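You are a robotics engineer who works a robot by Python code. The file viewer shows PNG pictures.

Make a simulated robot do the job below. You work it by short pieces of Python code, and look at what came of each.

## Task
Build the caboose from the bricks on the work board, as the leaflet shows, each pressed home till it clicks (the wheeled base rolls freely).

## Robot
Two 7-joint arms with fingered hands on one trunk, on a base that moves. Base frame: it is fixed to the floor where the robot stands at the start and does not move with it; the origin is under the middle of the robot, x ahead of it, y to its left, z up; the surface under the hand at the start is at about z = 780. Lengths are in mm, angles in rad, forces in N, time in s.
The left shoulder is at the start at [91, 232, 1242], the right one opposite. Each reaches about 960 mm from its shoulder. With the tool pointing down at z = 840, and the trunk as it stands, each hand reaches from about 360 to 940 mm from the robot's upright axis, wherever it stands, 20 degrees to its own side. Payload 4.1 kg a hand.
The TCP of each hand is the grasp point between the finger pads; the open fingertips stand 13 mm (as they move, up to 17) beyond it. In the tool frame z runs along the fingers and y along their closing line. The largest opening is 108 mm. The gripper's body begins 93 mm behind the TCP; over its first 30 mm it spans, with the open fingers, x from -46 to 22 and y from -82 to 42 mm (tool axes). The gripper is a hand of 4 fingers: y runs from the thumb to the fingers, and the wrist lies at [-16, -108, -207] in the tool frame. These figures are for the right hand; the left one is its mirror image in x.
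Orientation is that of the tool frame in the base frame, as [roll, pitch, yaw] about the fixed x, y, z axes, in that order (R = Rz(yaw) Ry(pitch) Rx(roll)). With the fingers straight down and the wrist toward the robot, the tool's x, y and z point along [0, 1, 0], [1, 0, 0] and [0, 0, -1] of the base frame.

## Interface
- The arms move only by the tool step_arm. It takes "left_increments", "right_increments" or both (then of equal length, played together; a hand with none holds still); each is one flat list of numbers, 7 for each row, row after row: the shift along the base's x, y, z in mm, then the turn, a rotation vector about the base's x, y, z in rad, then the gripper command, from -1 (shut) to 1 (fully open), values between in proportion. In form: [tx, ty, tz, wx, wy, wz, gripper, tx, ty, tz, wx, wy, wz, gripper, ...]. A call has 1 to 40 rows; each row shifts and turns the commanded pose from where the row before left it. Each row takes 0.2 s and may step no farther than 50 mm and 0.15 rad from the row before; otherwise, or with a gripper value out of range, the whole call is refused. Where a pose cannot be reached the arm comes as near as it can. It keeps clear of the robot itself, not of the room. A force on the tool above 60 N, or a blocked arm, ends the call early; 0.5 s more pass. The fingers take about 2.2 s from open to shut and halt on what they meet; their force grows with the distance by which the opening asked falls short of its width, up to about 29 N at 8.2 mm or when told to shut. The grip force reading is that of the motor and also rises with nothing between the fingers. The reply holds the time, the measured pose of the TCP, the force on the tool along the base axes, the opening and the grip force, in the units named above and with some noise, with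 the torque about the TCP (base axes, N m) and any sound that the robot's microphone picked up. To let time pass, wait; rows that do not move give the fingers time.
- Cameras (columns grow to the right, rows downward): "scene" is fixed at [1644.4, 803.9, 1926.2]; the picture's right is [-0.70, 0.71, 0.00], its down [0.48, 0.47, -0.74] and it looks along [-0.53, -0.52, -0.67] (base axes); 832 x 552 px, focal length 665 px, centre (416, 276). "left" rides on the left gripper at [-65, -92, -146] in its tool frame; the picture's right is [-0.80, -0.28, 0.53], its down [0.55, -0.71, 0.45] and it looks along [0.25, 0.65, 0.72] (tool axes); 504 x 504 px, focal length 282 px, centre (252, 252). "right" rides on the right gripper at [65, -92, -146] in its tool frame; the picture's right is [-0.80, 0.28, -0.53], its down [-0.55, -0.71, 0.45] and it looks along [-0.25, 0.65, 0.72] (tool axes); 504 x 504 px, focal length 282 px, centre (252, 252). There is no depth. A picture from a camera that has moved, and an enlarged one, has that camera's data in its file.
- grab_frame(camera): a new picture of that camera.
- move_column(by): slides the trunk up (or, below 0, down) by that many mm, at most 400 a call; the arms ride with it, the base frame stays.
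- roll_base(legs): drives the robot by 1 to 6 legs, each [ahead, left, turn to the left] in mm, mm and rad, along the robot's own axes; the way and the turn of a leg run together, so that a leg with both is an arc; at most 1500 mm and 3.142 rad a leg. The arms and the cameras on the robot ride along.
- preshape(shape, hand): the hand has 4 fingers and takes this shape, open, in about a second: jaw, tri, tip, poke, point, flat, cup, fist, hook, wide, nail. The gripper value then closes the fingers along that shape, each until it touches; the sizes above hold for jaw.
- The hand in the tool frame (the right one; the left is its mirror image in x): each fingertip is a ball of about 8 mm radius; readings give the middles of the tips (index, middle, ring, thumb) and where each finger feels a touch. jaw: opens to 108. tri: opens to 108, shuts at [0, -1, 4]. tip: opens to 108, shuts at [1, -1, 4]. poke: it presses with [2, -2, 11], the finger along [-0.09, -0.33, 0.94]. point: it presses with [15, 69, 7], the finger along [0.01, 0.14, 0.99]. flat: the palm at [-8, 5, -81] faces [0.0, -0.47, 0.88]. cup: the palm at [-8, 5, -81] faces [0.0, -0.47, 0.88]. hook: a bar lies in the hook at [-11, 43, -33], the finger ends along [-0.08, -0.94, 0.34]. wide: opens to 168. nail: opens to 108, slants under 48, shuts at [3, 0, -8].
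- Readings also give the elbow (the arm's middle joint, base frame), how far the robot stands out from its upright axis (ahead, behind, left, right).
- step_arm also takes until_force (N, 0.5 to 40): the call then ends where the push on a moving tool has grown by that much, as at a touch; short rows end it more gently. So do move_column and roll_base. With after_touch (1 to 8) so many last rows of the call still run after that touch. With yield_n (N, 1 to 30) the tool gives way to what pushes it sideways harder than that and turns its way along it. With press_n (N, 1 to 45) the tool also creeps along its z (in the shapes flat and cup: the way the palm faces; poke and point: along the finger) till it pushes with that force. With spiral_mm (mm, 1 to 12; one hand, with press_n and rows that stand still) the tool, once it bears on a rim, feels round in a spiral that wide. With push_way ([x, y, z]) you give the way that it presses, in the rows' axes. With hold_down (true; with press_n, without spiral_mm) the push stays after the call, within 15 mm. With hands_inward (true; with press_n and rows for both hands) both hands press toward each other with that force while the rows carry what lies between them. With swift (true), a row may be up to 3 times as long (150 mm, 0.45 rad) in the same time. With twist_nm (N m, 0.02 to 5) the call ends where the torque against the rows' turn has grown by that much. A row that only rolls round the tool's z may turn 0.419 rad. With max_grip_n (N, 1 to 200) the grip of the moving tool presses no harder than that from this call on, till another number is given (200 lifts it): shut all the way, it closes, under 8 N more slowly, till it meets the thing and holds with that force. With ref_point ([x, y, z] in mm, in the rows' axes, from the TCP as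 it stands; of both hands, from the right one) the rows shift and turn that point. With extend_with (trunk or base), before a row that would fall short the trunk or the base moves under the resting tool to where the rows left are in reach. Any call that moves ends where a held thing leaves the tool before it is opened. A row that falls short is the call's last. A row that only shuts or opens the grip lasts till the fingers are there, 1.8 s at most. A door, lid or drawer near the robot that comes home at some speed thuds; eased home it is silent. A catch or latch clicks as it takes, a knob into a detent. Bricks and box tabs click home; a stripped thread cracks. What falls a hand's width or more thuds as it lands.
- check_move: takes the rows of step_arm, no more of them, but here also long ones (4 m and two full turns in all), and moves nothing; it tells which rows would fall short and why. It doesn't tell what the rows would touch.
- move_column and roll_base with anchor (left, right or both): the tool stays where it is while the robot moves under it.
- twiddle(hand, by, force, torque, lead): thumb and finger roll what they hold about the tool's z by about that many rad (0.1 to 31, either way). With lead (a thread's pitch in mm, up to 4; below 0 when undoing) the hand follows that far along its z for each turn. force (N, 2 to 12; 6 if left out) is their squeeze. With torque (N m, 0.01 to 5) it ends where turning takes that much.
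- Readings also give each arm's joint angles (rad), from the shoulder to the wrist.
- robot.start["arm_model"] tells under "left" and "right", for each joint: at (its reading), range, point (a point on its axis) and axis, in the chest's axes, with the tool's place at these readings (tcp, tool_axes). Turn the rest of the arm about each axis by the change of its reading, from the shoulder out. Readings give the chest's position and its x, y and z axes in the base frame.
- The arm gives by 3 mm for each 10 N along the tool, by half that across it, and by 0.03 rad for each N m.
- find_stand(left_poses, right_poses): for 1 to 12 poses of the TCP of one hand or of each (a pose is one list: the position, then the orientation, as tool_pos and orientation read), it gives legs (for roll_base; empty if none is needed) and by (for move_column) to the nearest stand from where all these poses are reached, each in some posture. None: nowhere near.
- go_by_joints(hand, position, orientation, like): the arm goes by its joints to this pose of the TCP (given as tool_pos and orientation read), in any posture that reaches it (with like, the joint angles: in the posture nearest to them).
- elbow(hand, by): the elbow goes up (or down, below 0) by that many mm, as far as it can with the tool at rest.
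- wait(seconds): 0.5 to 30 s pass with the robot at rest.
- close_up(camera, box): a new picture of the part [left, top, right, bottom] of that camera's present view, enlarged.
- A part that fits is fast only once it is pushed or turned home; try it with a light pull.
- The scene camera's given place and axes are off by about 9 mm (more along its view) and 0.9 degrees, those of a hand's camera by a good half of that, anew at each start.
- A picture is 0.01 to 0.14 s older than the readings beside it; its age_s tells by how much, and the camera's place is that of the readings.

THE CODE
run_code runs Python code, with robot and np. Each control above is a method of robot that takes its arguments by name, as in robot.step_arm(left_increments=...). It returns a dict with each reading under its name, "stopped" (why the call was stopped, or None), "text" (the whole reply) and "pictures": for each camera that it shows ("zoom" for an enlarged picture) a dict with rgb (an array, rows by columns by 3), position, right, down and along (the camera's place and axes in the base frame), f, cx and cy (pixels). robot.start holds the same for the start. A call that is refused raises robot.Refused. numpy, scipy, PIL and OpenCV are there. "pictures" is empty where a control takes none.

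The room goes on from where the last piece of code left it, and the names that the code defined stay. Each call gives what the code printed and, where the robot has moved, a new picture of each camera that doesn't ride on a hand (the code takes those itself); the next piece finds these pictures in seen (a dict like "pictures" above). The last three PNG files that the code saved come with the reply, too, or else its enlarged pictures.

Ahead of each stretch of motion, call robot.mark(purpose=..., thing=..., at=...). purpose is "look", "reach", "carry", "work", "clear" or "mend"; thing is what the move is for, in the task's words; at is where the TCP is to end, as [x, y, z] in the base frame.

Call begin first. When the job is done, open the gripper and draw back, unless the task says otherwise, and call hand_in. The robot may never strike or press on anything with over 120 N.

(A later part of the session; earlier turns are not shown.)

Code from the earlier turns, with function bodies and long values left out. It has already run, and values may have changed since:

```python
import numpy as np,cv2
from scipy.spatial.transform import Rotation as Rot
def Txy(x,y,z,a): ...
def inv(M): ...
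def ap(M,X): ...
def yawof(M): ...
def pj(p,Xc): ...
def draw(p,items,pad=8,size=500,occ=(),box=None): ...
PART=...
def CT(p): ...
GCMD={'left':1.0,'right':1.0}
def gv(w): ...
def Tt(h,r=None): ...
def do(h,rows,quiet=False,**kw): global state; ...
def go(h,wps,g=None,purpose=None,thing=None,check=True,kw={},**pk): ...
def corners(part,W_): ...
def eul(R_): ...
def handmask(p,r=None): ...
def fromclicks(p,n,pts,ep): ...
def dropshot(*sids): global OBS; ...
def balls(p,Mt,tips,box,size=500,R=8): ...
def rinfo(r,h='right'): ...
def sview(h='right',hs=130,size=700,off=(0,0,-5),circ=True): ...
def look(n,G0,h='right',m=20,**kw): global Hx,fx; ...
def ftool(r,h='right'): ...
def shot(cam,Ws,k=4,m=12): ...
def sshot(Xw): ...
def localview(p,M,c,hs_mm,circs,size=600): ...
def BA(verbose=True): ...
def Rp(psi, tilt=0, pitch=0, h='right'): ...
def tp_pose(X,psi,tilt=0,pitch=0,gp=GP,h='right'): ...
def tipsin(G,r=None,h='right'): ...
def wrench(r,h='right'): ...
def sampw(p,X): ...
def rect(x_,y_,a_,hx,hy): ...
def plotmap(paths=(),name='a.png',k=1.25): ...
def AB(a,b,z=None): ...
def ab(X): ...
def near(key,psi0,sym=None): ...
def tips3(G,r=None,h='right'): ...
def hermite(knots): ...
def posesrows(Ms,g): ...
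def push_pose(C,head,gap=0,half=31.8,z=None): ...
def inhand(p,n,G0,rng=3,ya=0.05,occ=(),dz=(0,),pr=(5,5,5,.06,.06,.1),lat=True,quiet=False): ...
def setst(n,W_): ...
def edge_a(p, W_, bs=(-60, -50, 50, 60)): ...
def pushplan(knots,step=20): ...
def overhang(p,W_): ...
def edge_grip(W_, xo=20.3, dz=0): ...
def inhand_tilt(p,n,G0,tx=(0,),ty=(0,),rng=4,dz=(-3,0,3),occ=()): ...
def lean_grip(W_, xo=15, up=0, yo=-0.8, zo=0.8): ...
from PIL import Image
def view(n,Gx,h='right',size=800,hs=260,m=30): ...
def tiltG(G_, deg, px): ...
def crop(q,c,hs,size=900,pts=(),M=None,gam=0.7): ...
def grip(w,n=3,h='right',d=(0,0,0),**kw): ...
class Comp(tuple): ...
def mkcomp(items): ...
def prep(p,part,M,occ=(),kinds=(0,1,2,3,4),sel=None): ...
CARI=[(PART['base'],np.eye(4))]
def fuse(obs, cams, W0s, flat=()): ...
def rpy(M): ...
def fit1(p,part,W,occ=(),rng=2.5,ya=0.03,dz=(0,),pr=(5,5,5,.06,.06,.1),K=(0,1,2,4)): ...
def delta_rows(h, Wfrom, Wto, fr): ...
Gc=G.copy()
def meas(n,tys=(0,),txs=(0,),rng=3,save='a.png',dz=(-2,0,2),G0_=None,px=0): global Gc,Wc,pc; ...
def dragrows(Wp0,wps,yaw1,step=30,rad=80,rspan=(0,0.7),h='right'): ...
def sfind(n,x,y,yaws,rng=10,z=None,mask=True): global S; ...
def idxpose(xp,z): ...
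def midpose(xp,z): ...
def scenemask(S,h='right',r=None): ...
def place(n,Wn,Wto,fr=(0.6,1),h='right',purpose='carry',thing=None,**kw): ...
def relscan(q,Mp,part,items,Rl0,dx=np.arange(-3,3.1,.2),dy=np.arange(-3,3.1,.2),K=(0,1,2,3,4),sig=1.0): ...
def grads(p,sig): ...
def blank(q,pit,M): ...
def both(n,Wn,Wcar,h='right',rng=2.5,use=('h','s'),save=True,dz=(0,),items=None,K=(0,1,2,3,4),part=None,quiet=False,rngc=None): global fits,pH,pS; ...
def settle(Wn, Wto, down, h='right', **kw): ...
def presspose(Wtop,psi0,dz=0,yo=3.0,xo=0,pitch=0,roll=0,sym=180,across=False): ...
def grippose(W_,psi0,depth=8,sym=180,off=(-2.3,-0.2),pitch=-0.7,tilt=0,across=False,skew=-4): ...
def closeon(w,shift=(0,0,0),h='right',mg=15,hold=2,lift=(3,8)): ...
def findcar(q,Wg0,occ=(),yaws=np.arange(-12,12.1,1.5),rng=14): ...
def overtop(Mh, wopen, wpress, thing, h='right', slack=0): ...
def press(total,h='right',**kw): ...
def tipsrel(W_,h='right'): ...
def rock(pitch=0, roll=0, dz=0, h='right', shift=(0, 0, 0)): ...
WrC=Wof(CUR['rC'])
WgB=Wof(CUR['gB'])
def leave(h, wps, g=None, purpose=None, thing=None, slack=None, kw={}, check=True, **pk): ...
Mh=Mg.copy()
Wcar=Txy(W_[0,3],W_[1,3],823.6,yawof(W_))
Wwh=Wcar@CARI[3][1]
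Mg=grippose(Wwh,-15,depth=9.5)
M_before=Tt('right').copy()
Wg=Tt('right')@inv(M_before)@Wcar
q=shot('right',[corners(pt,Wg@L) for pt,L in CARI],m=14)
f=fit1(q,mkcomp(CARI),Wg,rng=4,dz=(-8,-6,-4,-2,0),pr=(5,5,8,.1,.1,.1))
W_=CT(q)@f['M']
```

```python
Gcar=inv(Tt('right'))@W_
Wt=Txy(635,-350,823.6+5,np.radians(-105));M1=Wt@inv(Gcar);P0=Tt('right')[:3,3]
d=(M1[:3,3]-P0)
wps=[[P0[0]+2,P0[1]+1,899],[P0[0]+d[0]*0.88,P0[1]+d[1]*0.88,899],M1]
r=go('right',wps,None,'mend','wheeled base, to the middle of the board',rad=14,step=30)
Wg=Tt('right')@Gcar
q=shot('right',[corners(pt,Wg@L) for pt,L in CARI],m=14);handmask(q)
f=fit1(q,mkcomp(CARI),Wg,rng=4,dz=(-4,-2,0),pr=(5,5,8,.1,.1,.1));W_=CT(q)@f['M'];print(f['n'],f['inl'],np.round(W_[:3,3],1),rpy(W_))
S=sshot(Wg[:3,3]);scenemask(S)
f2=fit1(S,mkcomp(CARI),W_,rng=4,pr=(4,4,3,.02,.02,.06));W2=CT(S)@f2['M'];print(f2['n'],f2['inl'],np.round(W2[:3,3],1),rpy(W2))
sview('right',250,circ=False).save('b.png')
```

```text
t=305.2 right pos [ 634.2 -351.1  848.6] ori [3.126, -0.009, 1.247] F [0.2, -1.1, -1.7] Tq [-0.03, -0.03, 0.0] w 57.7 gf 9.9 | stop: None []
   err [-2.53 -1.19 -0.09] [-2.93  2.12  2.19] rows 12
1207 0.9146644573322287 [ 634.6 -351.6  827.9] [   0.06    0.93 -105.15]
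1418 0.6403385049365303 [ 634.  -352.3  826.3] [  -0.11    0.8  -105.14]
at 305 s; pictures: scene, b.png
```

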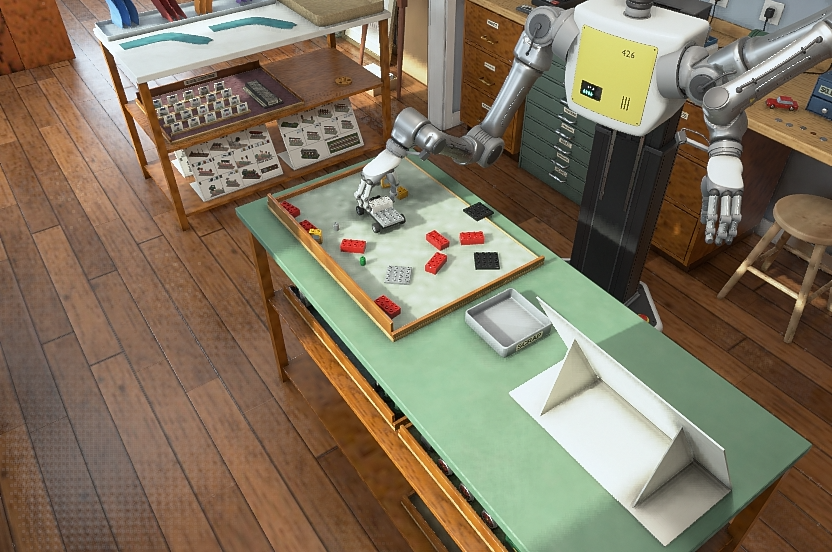

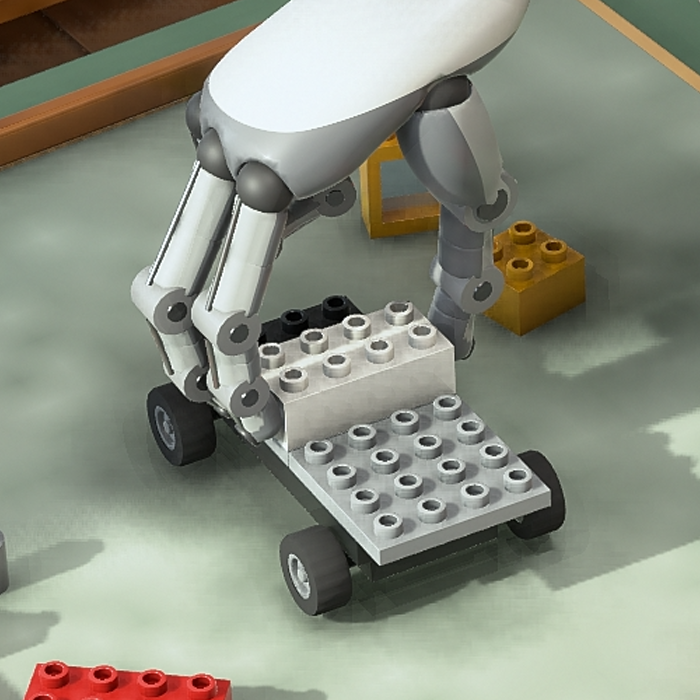

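```python
g=GCMD['right']
r=do('right',[[0,0,-2.5,0,0,0,g],[0,0,-2,0,0,0,g],[0,0,-0.8,0,0,0,g]])
robot.mark(purpose='clear',thing='wheeled base',at=[float(v) for v in Tt('right')[:3,3]+[0,0,30]])
r=do('right',[[0,0,0,0,0,0,gv(78)],[0,0,10,0,0,0,gv(78)],[0,0,20,0,0,0,gv(78)]])
def carfit(Wg,rng=4,cams='hs',items=None,save='a.png'):
    global q,S
    items=items or CARI;car=mkcomp(items);out=[];ims=[]
    for c in cams:
        if c=='h':q=shot('right',[corners(pt,Wg@L) for pt,L in items],m=14);handmask(q);p_=q
        else:S=sshot(Wg[:3,3]+[0,0,20]);scenemask(S);p_=S
        f=fit1(p_,car,Wg,rng=rng,pr=(4,4,3,.02,.02,.06))
        if f['inl']<0.45:
            f=fit1(p_,car,findcar(p_,Wg,yaws=np.arange(-6,6.1,1.5),rng=12),rng=2,pr=(4,4,3,.02,.02,.06))
        W_=CT(p_)@f['M'];print(c,f['n'],round(f['inl'],2),np.round(W_[:3,3],1),rpy(W_));out.append(W_);ims.append(draw(p_,[(car,f['M'])],pad=10,size=750))
    o=Image.new('RGB',(750*len(ims),750));[o.paste(im,(750*i,0)) for i,im in enumerate(ims)];o.save(save)
    W_=out[0];return Txy(W_[0,3],W_[1,3],W_[2,3],yawof(W_))
Wcar=carfit(Txy(634.4,-351.8,823.4,np.radians(-105.15)))
```

```text
t=306.4 right pos [ 635.3 -350.3  844.3] ori [3.123, -0.014, 1.247] F [0.4, -0.8, 3.3] Tq [-0.01, 0.05, 0.0] w 58.0 gf 11.1 | stop: None []
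t=308.8 right pos [ 636.9 -350.   873.2] ori [3.123, -0.016, 1.247] F [-0.3, 0.0, 0.2] Tq [0.0, 0.02, 0.0] w 78.7 gf 0.0 | stop: None []
h 1427 0.92 [ 634.5 -350.1  825.1] [   0.22   -0.07 -105.06]
s 1594 0.62 [ 634.2 -353.3  821.6] [  -0.02   -0.13 -105.05]
at 309 s; pictures: scene, a.png
```

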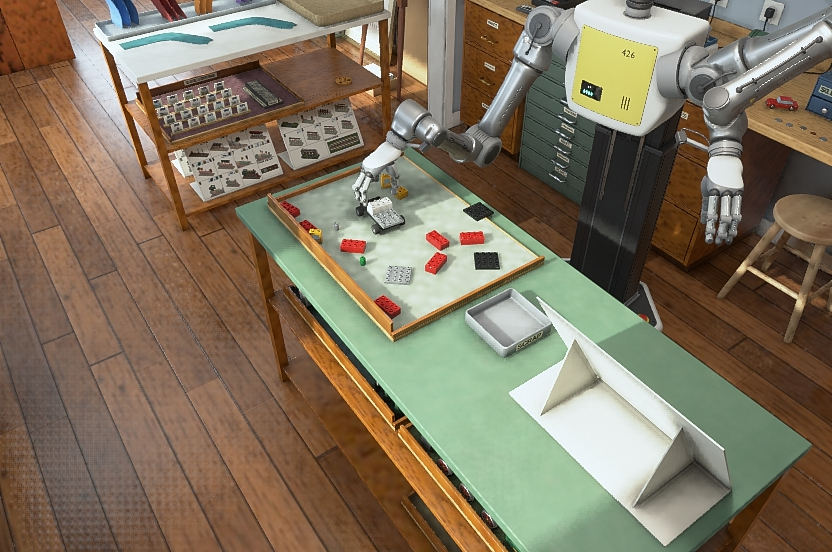

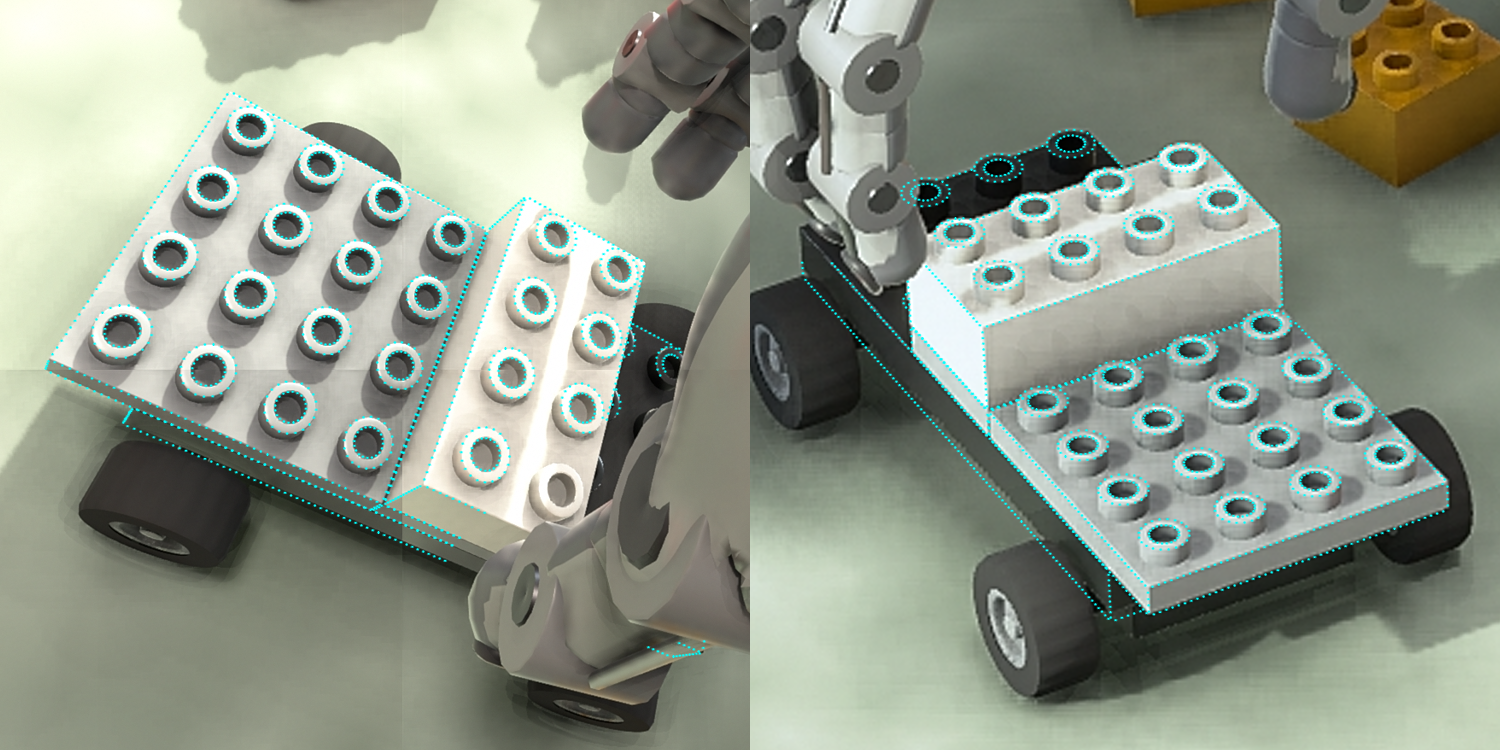

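```python
Wcar=Txy(634.5,-350.5,824,np.radians(-105.06))
Mg=grippose(WrC,-54,depth=8.5);Mh=Mg.copy();Mh[2,3]+=26
r=go('right',[[745,-318,878],Mh],gv(77),'reach','red 2x4 brick',rad=30)
meas('rC',G0_=inv(Tt('right'))@WrC,rng=4)
print(np.round(Wc[:3,3],1),rpy(Wc))
```

```text
t=310.8 right pos [ 780.3 -304.9  830.7] ori [3.13, 0.007, 0.568] F [0.9, -0.3, 0.4] Tq [-0.02, 0.03, 0.02] w 78.9 gf 0.0 | stop: None []
   err [ 1.44  1.25 -1.23] [-3.23  6.24  3.78] rows 8
rC in tool [-3.69 -0.99 19.9 ] world [ 776.27 -306.58  810.54] rpy deg [ -0.08   0.03 -53.75] n 403 inl 0.96
tips in part [[47.6, 10.8, 16.4], [47.4, -9.1, 15.8], [-45.3, 2.6, 15.8]]
[ 776.3 -306.6  810.5] [ -0.08   0.03 -53.75]
at 311 s; pictures: scene, a.png
```

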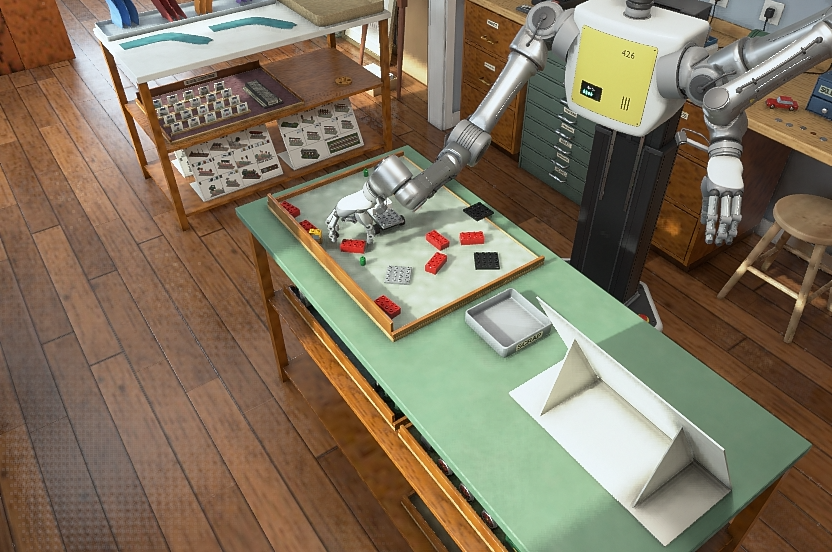

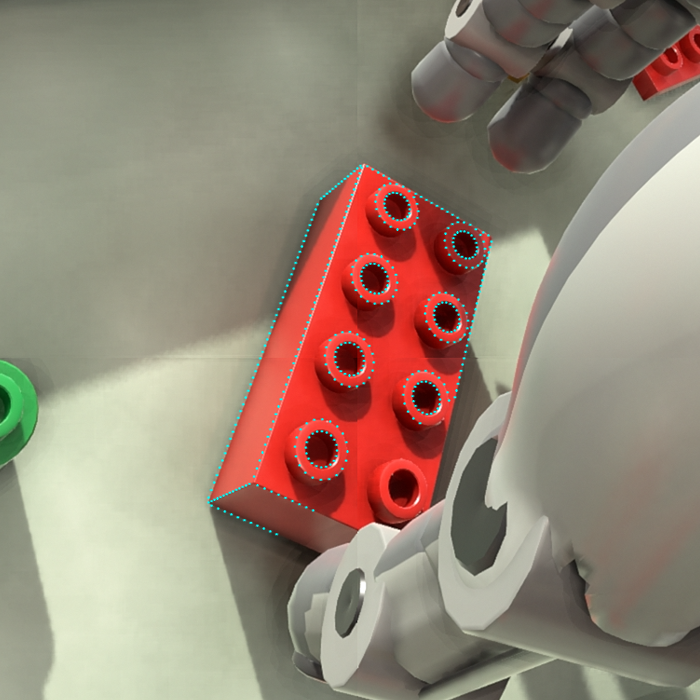

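```python
def flatW(W_,z=None): return Txy(W_[0,3],W_[1,3],W_[2,3] if z is None else z,yawof(W_))
def pick(n,W_,psi0,thing,depth=8.5,w=55,lift=(3,8),shift=(0.6,0,0),**gp):
    Mg=grippose(W_,psi0,depth=depth,**gp)
    r=go('right',[Mg],None,'reach',thing,nmin=3,kw=dict(until_force=6))
    print('   tips',tipsrel(W_))
    if r['stopped']:raise RuntimeError('touch')
    G_=inv(Tt('right'))@W_
    robot.mark(purpose='carry',thing=thing,at=[float(v) for v in Mg[:3,3]+[0,0,sum(lift)]])
    r=closeon(w,shift=shift,lift=lift)
    return meas(n,G0_=G_,rng=3)
G=pick('rC',flatW(Wc),-54,'red 2x4 brick')
```

```text
t=312.1 right pos [ 776.1 -307.2  806.7] ori [3.131, -0.002, 0.559] F [0.8, 0.3, -1.0] Tq [-0.03, 0.02, 0.03] w 78.9 gf 0.0 | stop: None []
   err [-2.2  -1.72  0.86] [ 2.44 -0.83 -3.89] rows 3
   tips [[47.1, 6.3, -7.4], [46.7, -13.6, -8.1], [-45.9, -1.3, -7.8]]
t=314.2 right pos [ 776.  -307.3  817.3] ori [3.13, -0.004, 0.559] F [-0.3, 0.6, 0.3] Tq [-0.02, 0.01, -0.03] w 57.7 gf 10.0 | stop: None []
['right_fingertips: [[8.7, 36.6, 4.0], [-9.4, 38.2, 4.8], [-27.0, -4.8, -71.2], [-4.2, -39.2, 3.2]]', 'right_touch: [[9.6, 30.3, 3.9], [-9.9, 31.2, 5.4], -, [-3.5, -32.8, 2.9]]']
rC in tool [-1.46 -1.03 -2.56] world [ 776.01 -306.89  820.12] rpy deg [ -0.1   -1.28 -54.41] n 270 inl 0.87
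tips in part [[38.1, 7.8, -6.9], [38.6, -10.3, -7.8], [-38.3, -0.3, -5.4]]
at 314 s; pictures: scene, a.png
```

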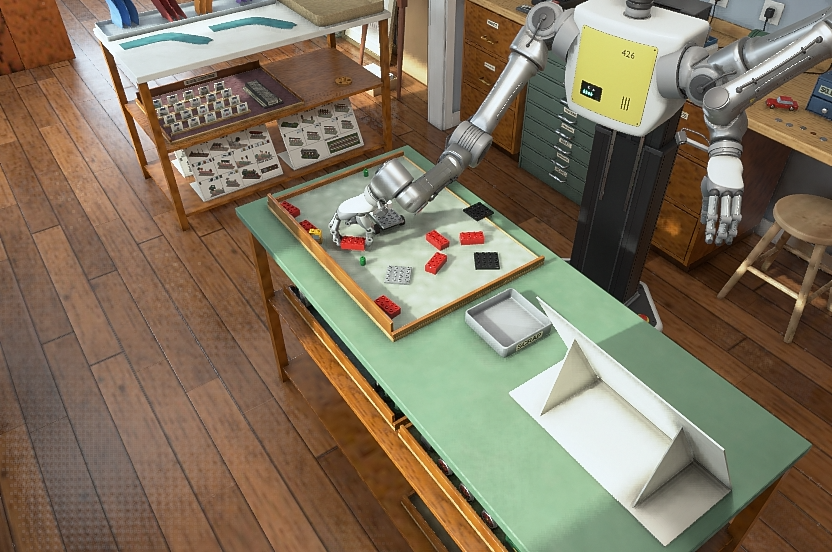

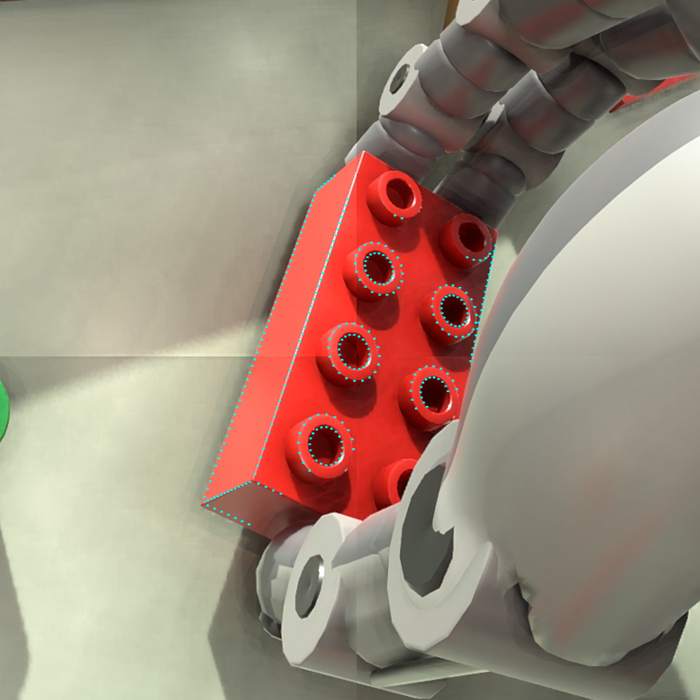

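```python
LrB=Txy(0,16,19.2,0);GBI=[(PART['gB'],np.eye(4))]
Wto=WgB@LrB;Wh=Wto.copy();Wh[2,3]+=4.4+9
M1=Wh@inv(Gc);P0=Tt('right')[:3,3]
r=go('right',[[P0[0],P0[1]+5,850],[M1[0,3],M1[1,3]-25,850],M1],None,'carry','red 2x4 brick onto the grey 4x4 plate',rad=22)
Wn,Wb,Rl,Cs=both('rC',Tt('right')@Gc,WgB,items=GBI,rngc=4)
```

```text
t=316.1 right pos [ 784.  -130.4  828. ] ori [-3.137, -0.004, 0.592] F [-0.4, -0.2, 0.6] Tq [0.01, -0.04, 0.02] w 57.5 gf 10.5 | stop: None []
   err [0.34 1.97 0.13] [-4.94 -3.31 -5.64] rows 7
h part n 319 inl 0.96 d [-1.2  0.   1.8] [-0.2  0.9  0. ]
h car  n 123 inl 0.77 d [-0.8 -2.2 -0. ] [ 0.1  0.  -0.1]
s part n 487 inl 0.61 d [ 0.4 -2.4 -2.1] [0.2 1.  0.2]
s car  n 209 inl 0.43 d [-0.3 -0.2  0.2] [ 0.2  0.  -0.5]
part in car [-1.55 19.5  34.1 ] +- [0.23 0.28 0.42] rpy [-0.1   0.7  -0.14] cost 1.5 car [ 767.5 -142.8  797.8] -52.35
at 316 s; pictures: scene, a.png
```

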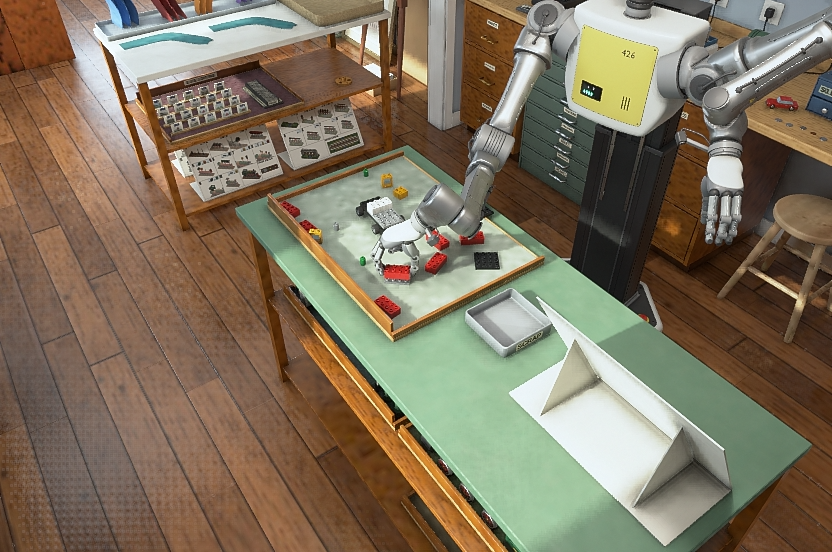

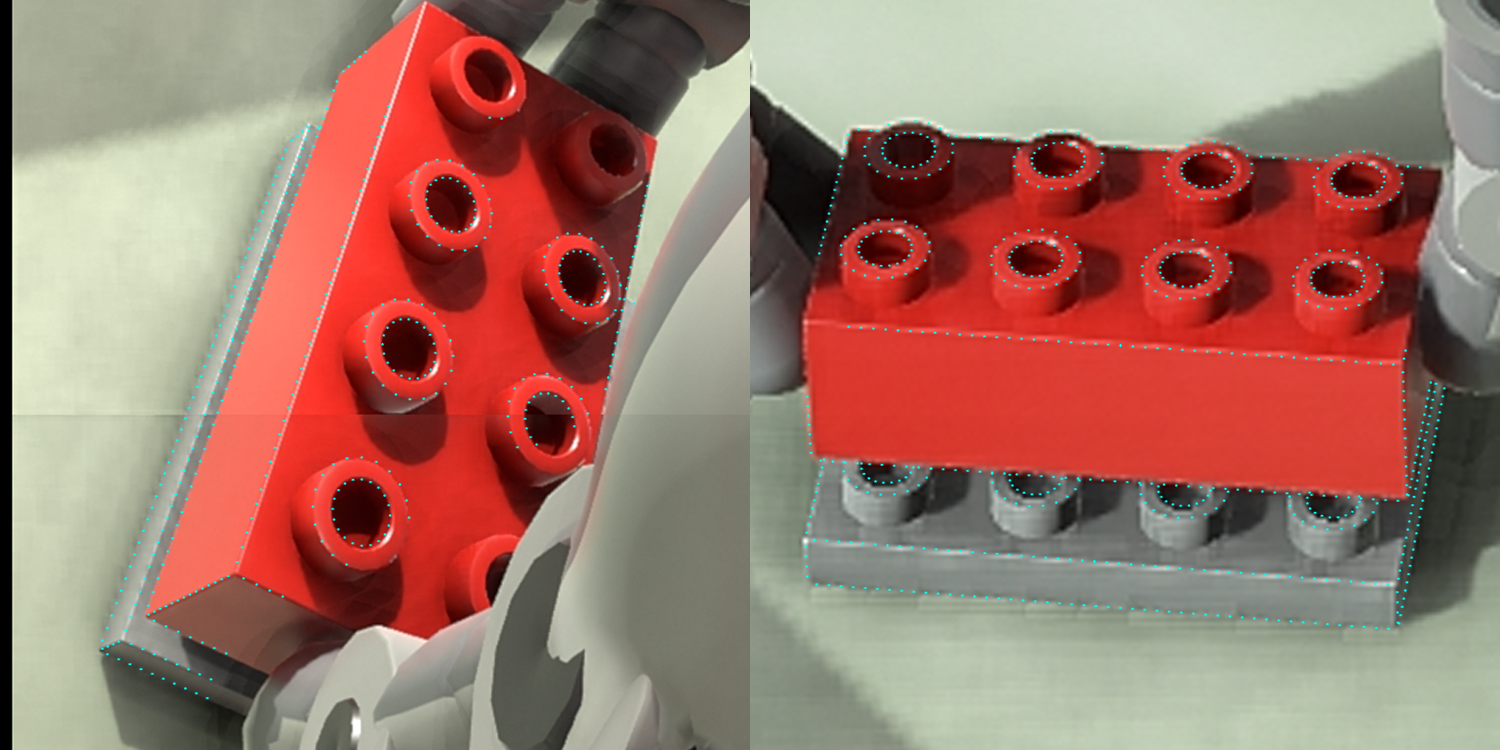

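```python
def up(W_,dz): W2=W_.copy();W2[2,3]+=dz;return W2
Wn=place('rC',Wn,up(Wb@LrB,4.4+2),fr=(0.6,1))
Wn,Wb,Rl,Cs=both('rC',Wn,Wb,items=GBI)
```

```text
t=317.0 right pos [ 782.1 -134.8  819.4] ori [3.138, -0.003, 0.601] F [-0.1, -0.7, -0.2] Tq [-0.01, -0.02, -0.02] w 57.4 gf 10.0 | stop: None []
['right_fingertips: [[10.0, 35.3, 4.1], [-9.0, 36.1, 3.6], [-27.0, -4.8, -71.2], [-4.2, -39.2, 3.2]]', 'right_touch: [[9.5, 29.6, 4.7], [-9.0, 30.8, 4.4], -, [-4.4, -32.7, 3.0]]']
h part n 319 inl 0.95 d [0.1 1.7 0.9] [0.1 0.  0. ]
h car  n 125 inl 0.66 d [ 0.5  0.5 -0.5] [-0.2  0.   0.2]
s part n 487 inl 0.61 d [ 1.1 -1.1 -2.3] [ 0.   0.4 -0.1]
s car  n 168 inl 0.62 d [ 0.4  1.5 -0. ] [ 0.7  0.1 -0.1]
part in car [ 0.86 16.09 25.92] +- [0.23 0.26 0.38] rpy [-0.16  0.48  0.29] cost 1.4 car [ 768.4 -142.5  797.8] -52.28
at 317 s; pictures: scene, a.png
```

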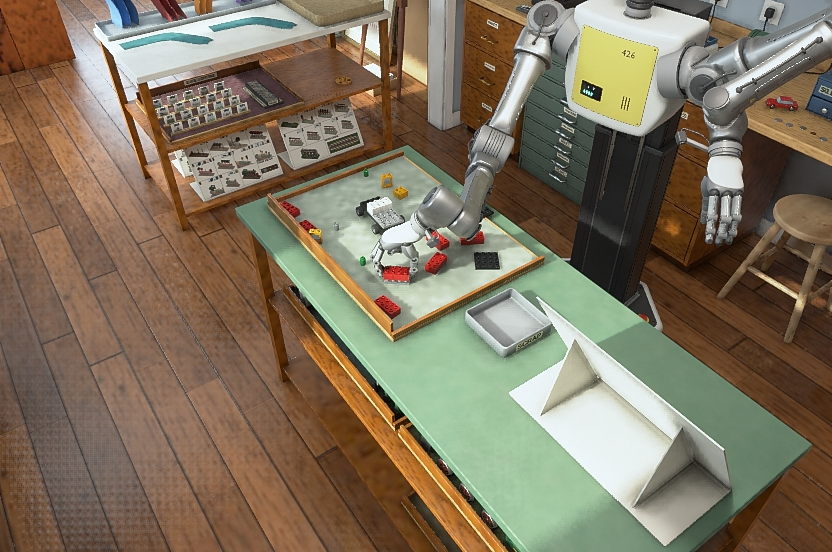

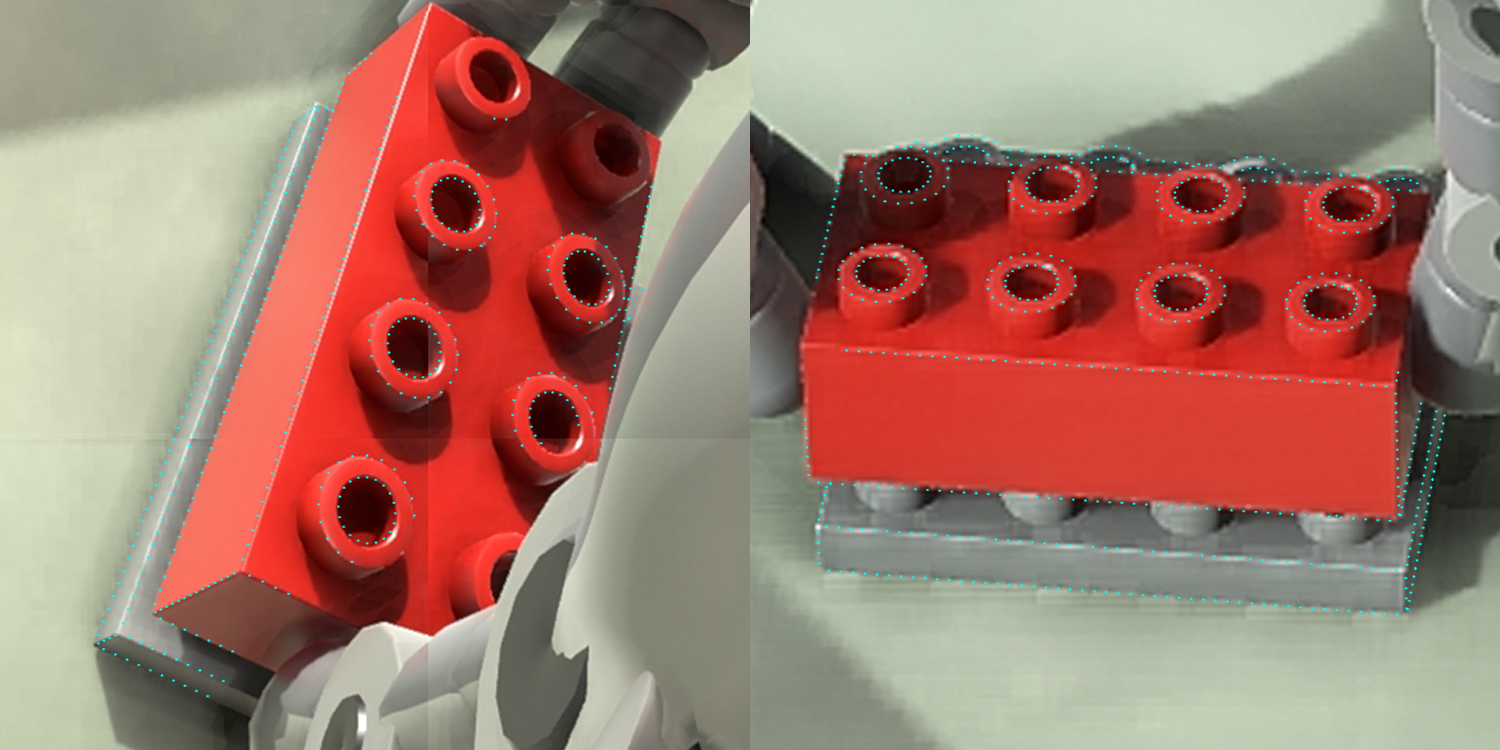

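```python
Wn=settle(Wn,Wb@LrB,0.3)
Wn,Wb,Rl,Cs=both('rC',Wn,Wb,items=GBI,dz=(0,1.5,3))
```

```text
t=318.5 right pos [ 782.8 -134.9  816.3] ori [3.129, -0.015, 0.593] F [0.4, 0.4, 4.6] Tq [-0.02, 0.03, -0.01] w 57.0 gf 5.5 | stop: None []
['right_fingertips: [[8.7, 35.3, 3.7], [-10.1, 34.3, 4.5], [-27.2, -6.6, -69.6], [-4.1, -37.2, 2.6]]', 'right_touch: [[9.2, 29.8, 4.4], [-9.2, 31.2, 4.0], -, [-3.7, -33.7, 3.1]]']
h part n 312 inl 0.95 d [-0.6  0.2  0.1] [-0.2  0.  -0.7]
h car  n 66 inl 0.65 d [-0.1 -0.7 -0. ] [ 0. -0. -3.]
s part n 477 inl 0.55 d [ 0.  -3.4 -3.5] [-0.1  0.3 -0.8]
s car  n 228 inl 0.61 d [0.4 1.  0.1] [ 0.3 -0.1 -0.7]
part in car [-0.58 17.63 23.76] +- [0.26 0.29 0.4 ] rpy [ 0.37 -0.05  1.32] cost 8.7 car [ 768.3 -143.2  797.8] -54.3
at 318 s; pictures: scene, a.png
```

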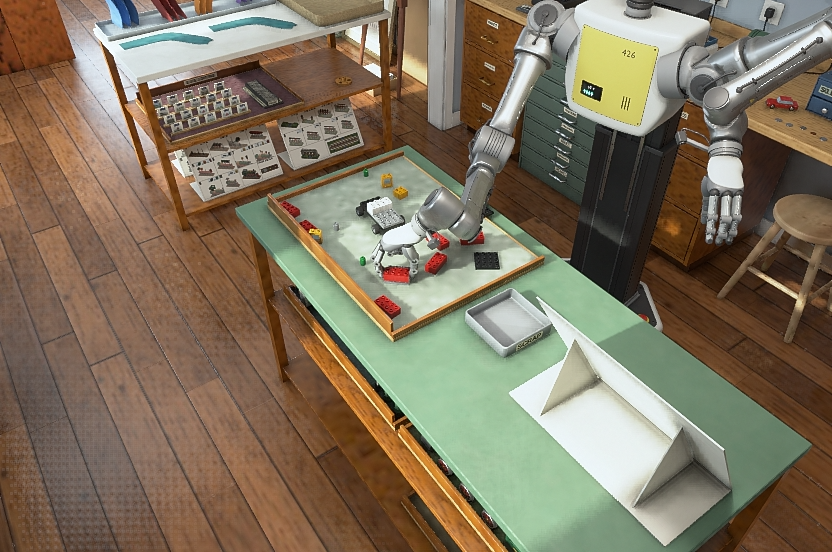

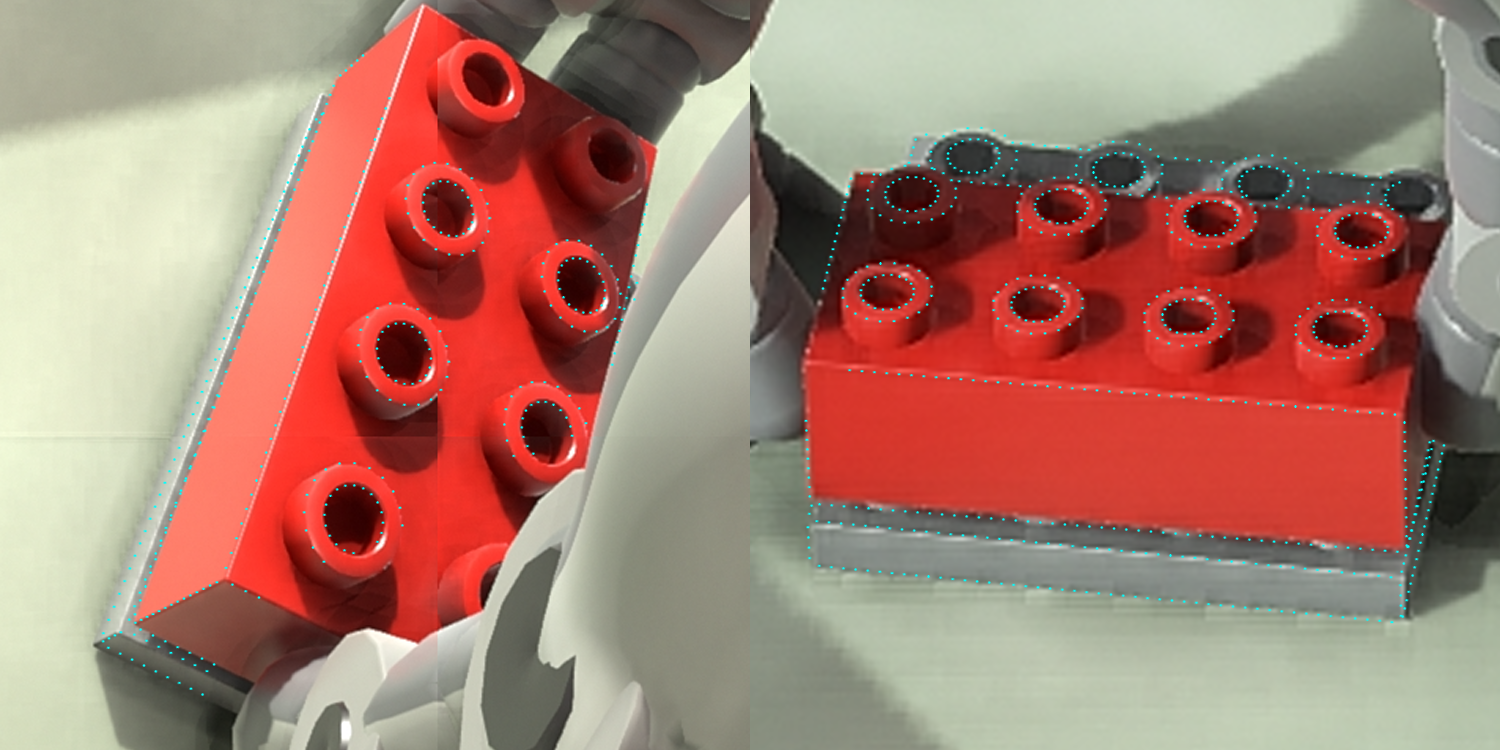

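```python
Wb0=Txy(768.4,-142.5,797.8,np.radians(-53))
Wn2,Wb2,Rl,Cs=both('rC',Wn,Wb0,items=GBI,rngc=1.0,rng=4,dz=(-3,-1.5,0,1.5))
crop(pH,pj(pH,ap(inv(CT(pH))@Wb2,[-25,28,3])),130,size=800).save('b.png')
```

```text
h part n 312 inl 0.95 d [ 0.2 -0.5 -0.9] [-0.1  0.  -0.2]
h car  n 67 inl 0.67 d [-0.  -0.8 -0. ] [-0.  -0.  -2.3]
s part n 477 inl 0.56 d [ 0.9 -4.4 -4.8] [ 0.   0.2 -0.3]
s car  n 224 inl 0.61 d [0.4 1.  0.1] [ 0.3 -0.  -0. ]
part in car [-0.57 17.59 23.74] +- [0.26 0.29 0.4 ] rpy [ 0.38 -0.04  1.34] cost 8.8 car [ 768.3 -143.2  797.8] -54.32
at 318 s; pictures: a.png, b.png
```

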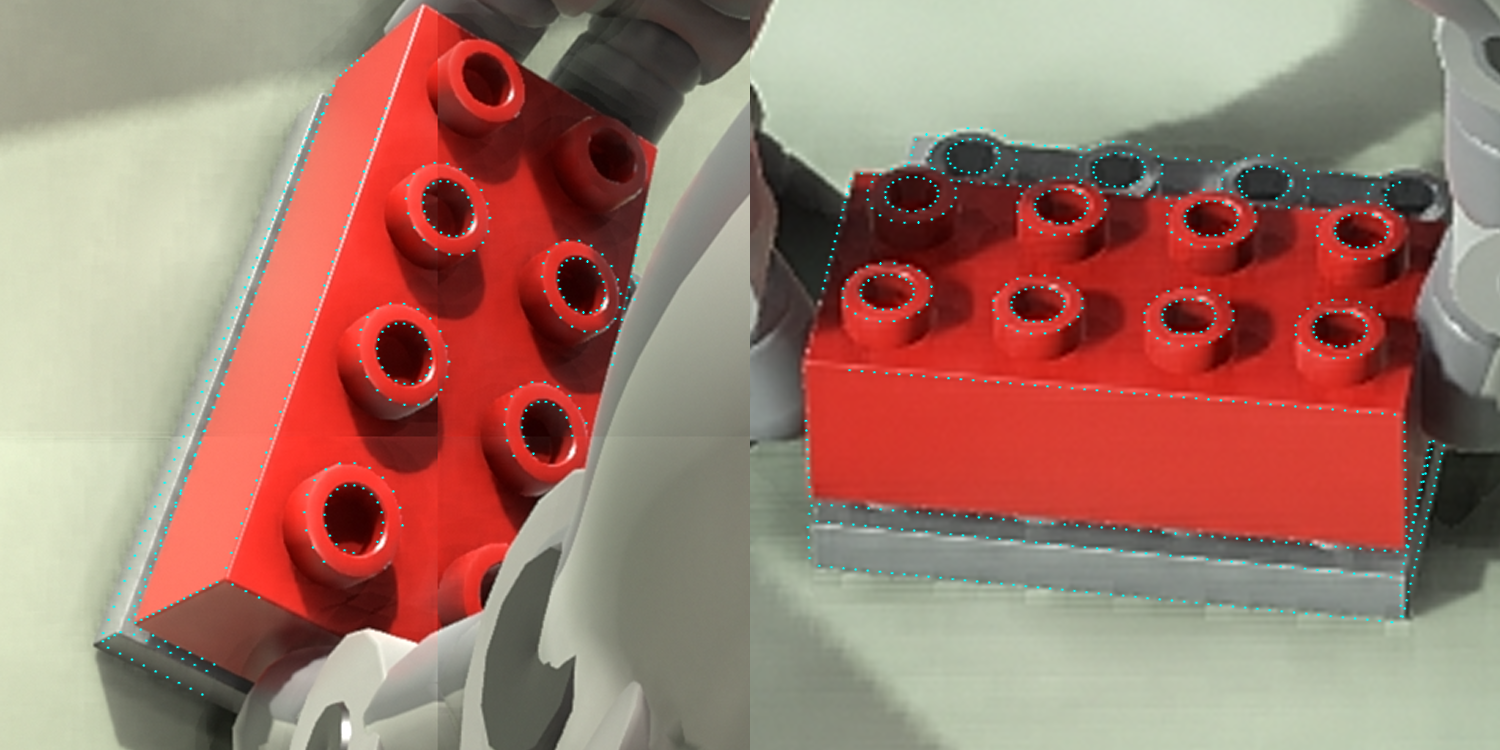

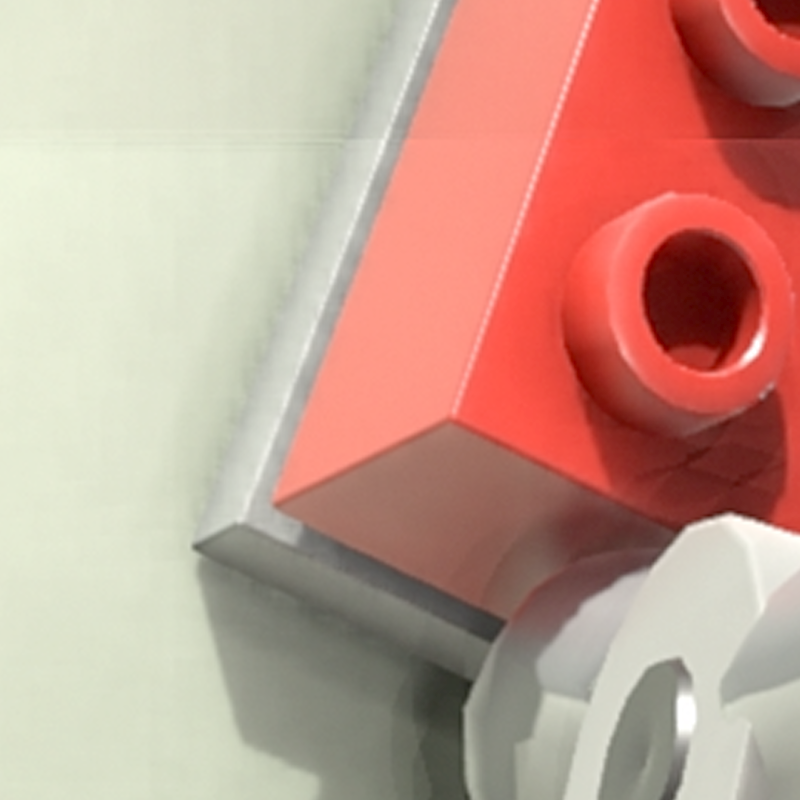

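```python
Wtop=flatW(Wn2,797.8+19.2+3.3)
Mp=presspose(Wtop,-54,dz=2.5,pitch=-3)
r=overtop(Mp,68,27,'red 2x4 brick on the grey 4x4 plate',slack=2)
meas('rC',G0_=inv(Tt('right'))@Wtop,rng=3)
```

```text
t=321.4 right pos [ 784.5 -133.8  838.8] ori [3.089, 0.006, 0.647] F [-0.4, -0.4, 0.1] Tq [0.03, 0.06, 0.01] w 27.4 gf 0.1 | stop: None []
['right_fingertips: [[8.9, 17.9, 2.9], [-8.7, 18.0, 3.1], [-26.8, -6.8, -60.9], [-1.1, -17.3, 2.1]]']
   err [ 0.41  1.08 -2.2 ]
rC in tool [-0.99 -4.58 17.76] world [ 781.97 -132.59  821.24] rpy deg [  0.49  -0.   -53.92] n 253 inl 0.82
tips in part [[21.5, 10.5, 15.9], [21.9, -7.1, 16.0], [-13.6, -0.1, 14.9]]
at 321 s; pictures: scene, a.png
```

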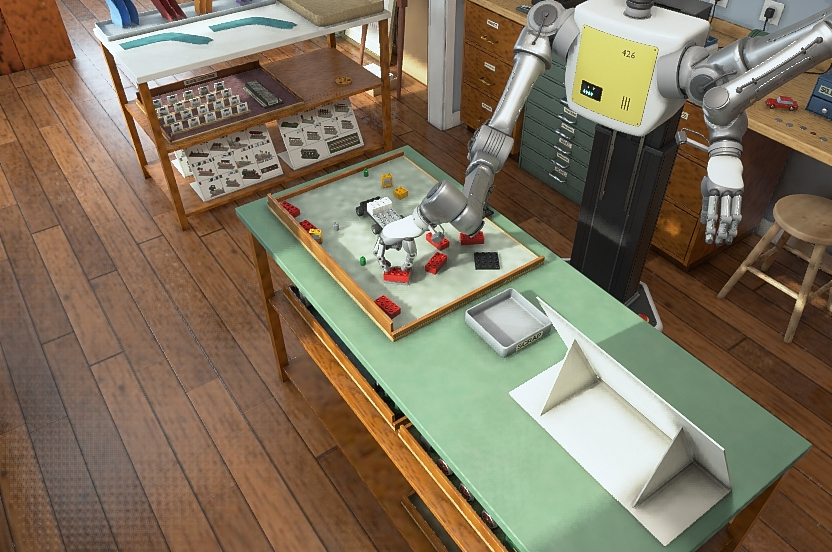

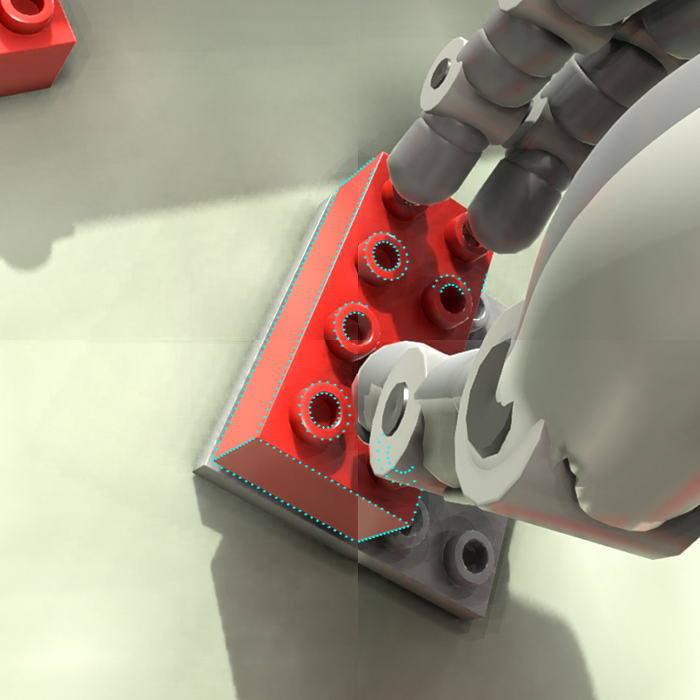

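```python
def press2(Mp,total,h='right',**kw):
    # first row lines the tips up, the others press
    M0=Tt(h);g=GCMD[h];d=Mp[:3,3]-M0[:3,3];rv=Rot.from_matrix(Mp[:3,:3]@M0[:3,:3].T).as_rotvec()
    rows=[[d[0],d[1],0]+list(rv)+[g]]+[[0,0,(d[2]-total)*k,0,0,0,g] for k in(.14,.24,.27,.22,.13)]
    r=do(h,rows,**kw);rinfo(r,h);wrench(r,h);return 'click' in r['text']
Wtop=flatW(Wc)
print(press2(presspose(Wtop,-54,dz=0,yo=2.0,pitch=-5),17))
```

```text
t=323.1 right pos [ 784.2 -134.   832.3] ori [3.043, -0.004, 0.632] F [1.3, -1.9, 18.8] Tq [-0.18, -0.26, 0.02] w 27.1 gf 0.1 | stop: None ['heard: click']
['right_fingertips: [[8.7, 21.1, 3.7], [-9.8, 21.9, 4.3], [-26.2, -7.7, -59.8], [-0.3, -19.2, 3.3]]', 'right_touch: [[9.7, 21.4, 13.4], [-11.7, 18.8, 11.8], -, [-3.2, -22.5, 10.1]]']
   Fz 18.8 bearing point along y 16.0 along x 6.0
True
at 323 s; pictures: scene
```

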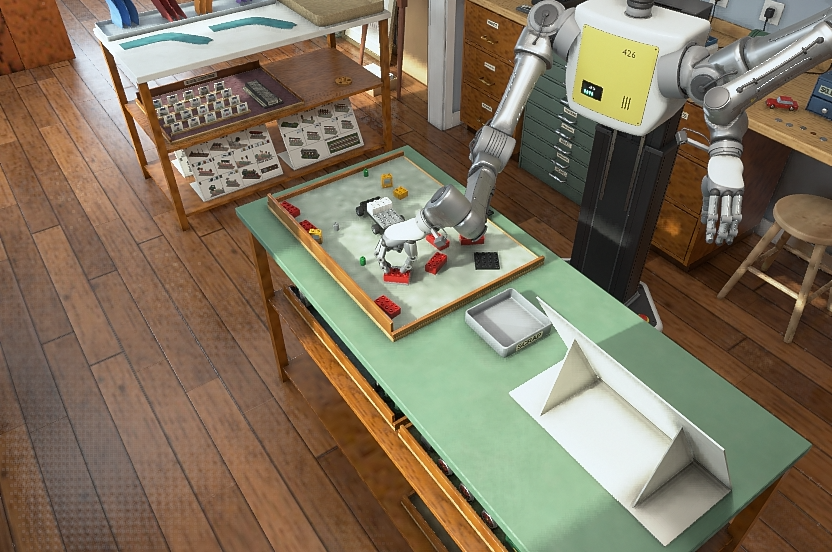

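```python
PAIR=mkcomp([(PART['rC'],np.eye(4)),(PART['gB'],inv(LrB))]);PART['pairB']=PAIR
Wtop=flatW(Wtop,797.8+19.2)
Mg=grippose(Wtop,-54,depth=9.5);Mh=up(Mg,28)
P0=Tt('right')[:3,3]
r=leave('right',[[P0[0],P0[1],P0[2]+5],Mh],gv(77),'reach','red 2x4 brick with the grey 4x4 plate',nmin=7,gspan=(0.55,0.9),rspan=(0.5,1),rad=4)
q=shot('right',[corners(pt,Wtop@L) for pt,L in PAIR.items],m=14);handmask(q)
f=fit1(q,PAIR,Wtop,rng=3,pr=(4,4,3,.02,.02,.06));W_=CT(q)@f['M'];print(f['n'],f['inl'],np.round(W_[:3,3],1),rpy(W_))
draw(q,[(PAIR,f['M'])],pad=10,size=800).save('a.png');sview('right',150,circ=False,off=(0,0,20)).save('b.png')
```

```text
t=325.0 right pos [ 782.1 -131.1  838.5] ori [3.136, 0.002, 0.561] F [-0.1, -0.3, 1.3] Tq [0.0, 0.04, 0.03] w 71.8 gf 0.2 | stop: None []
   err [-1.9  0.4 -0.8] [4.55 5.22 1.07] rows 7
531 0.2617702448210923 [ 779.2 -131.5  816. ] [  0.66   0.52 -52.7 ]
at 325 s; pictures: scene, a.png, b.png
```

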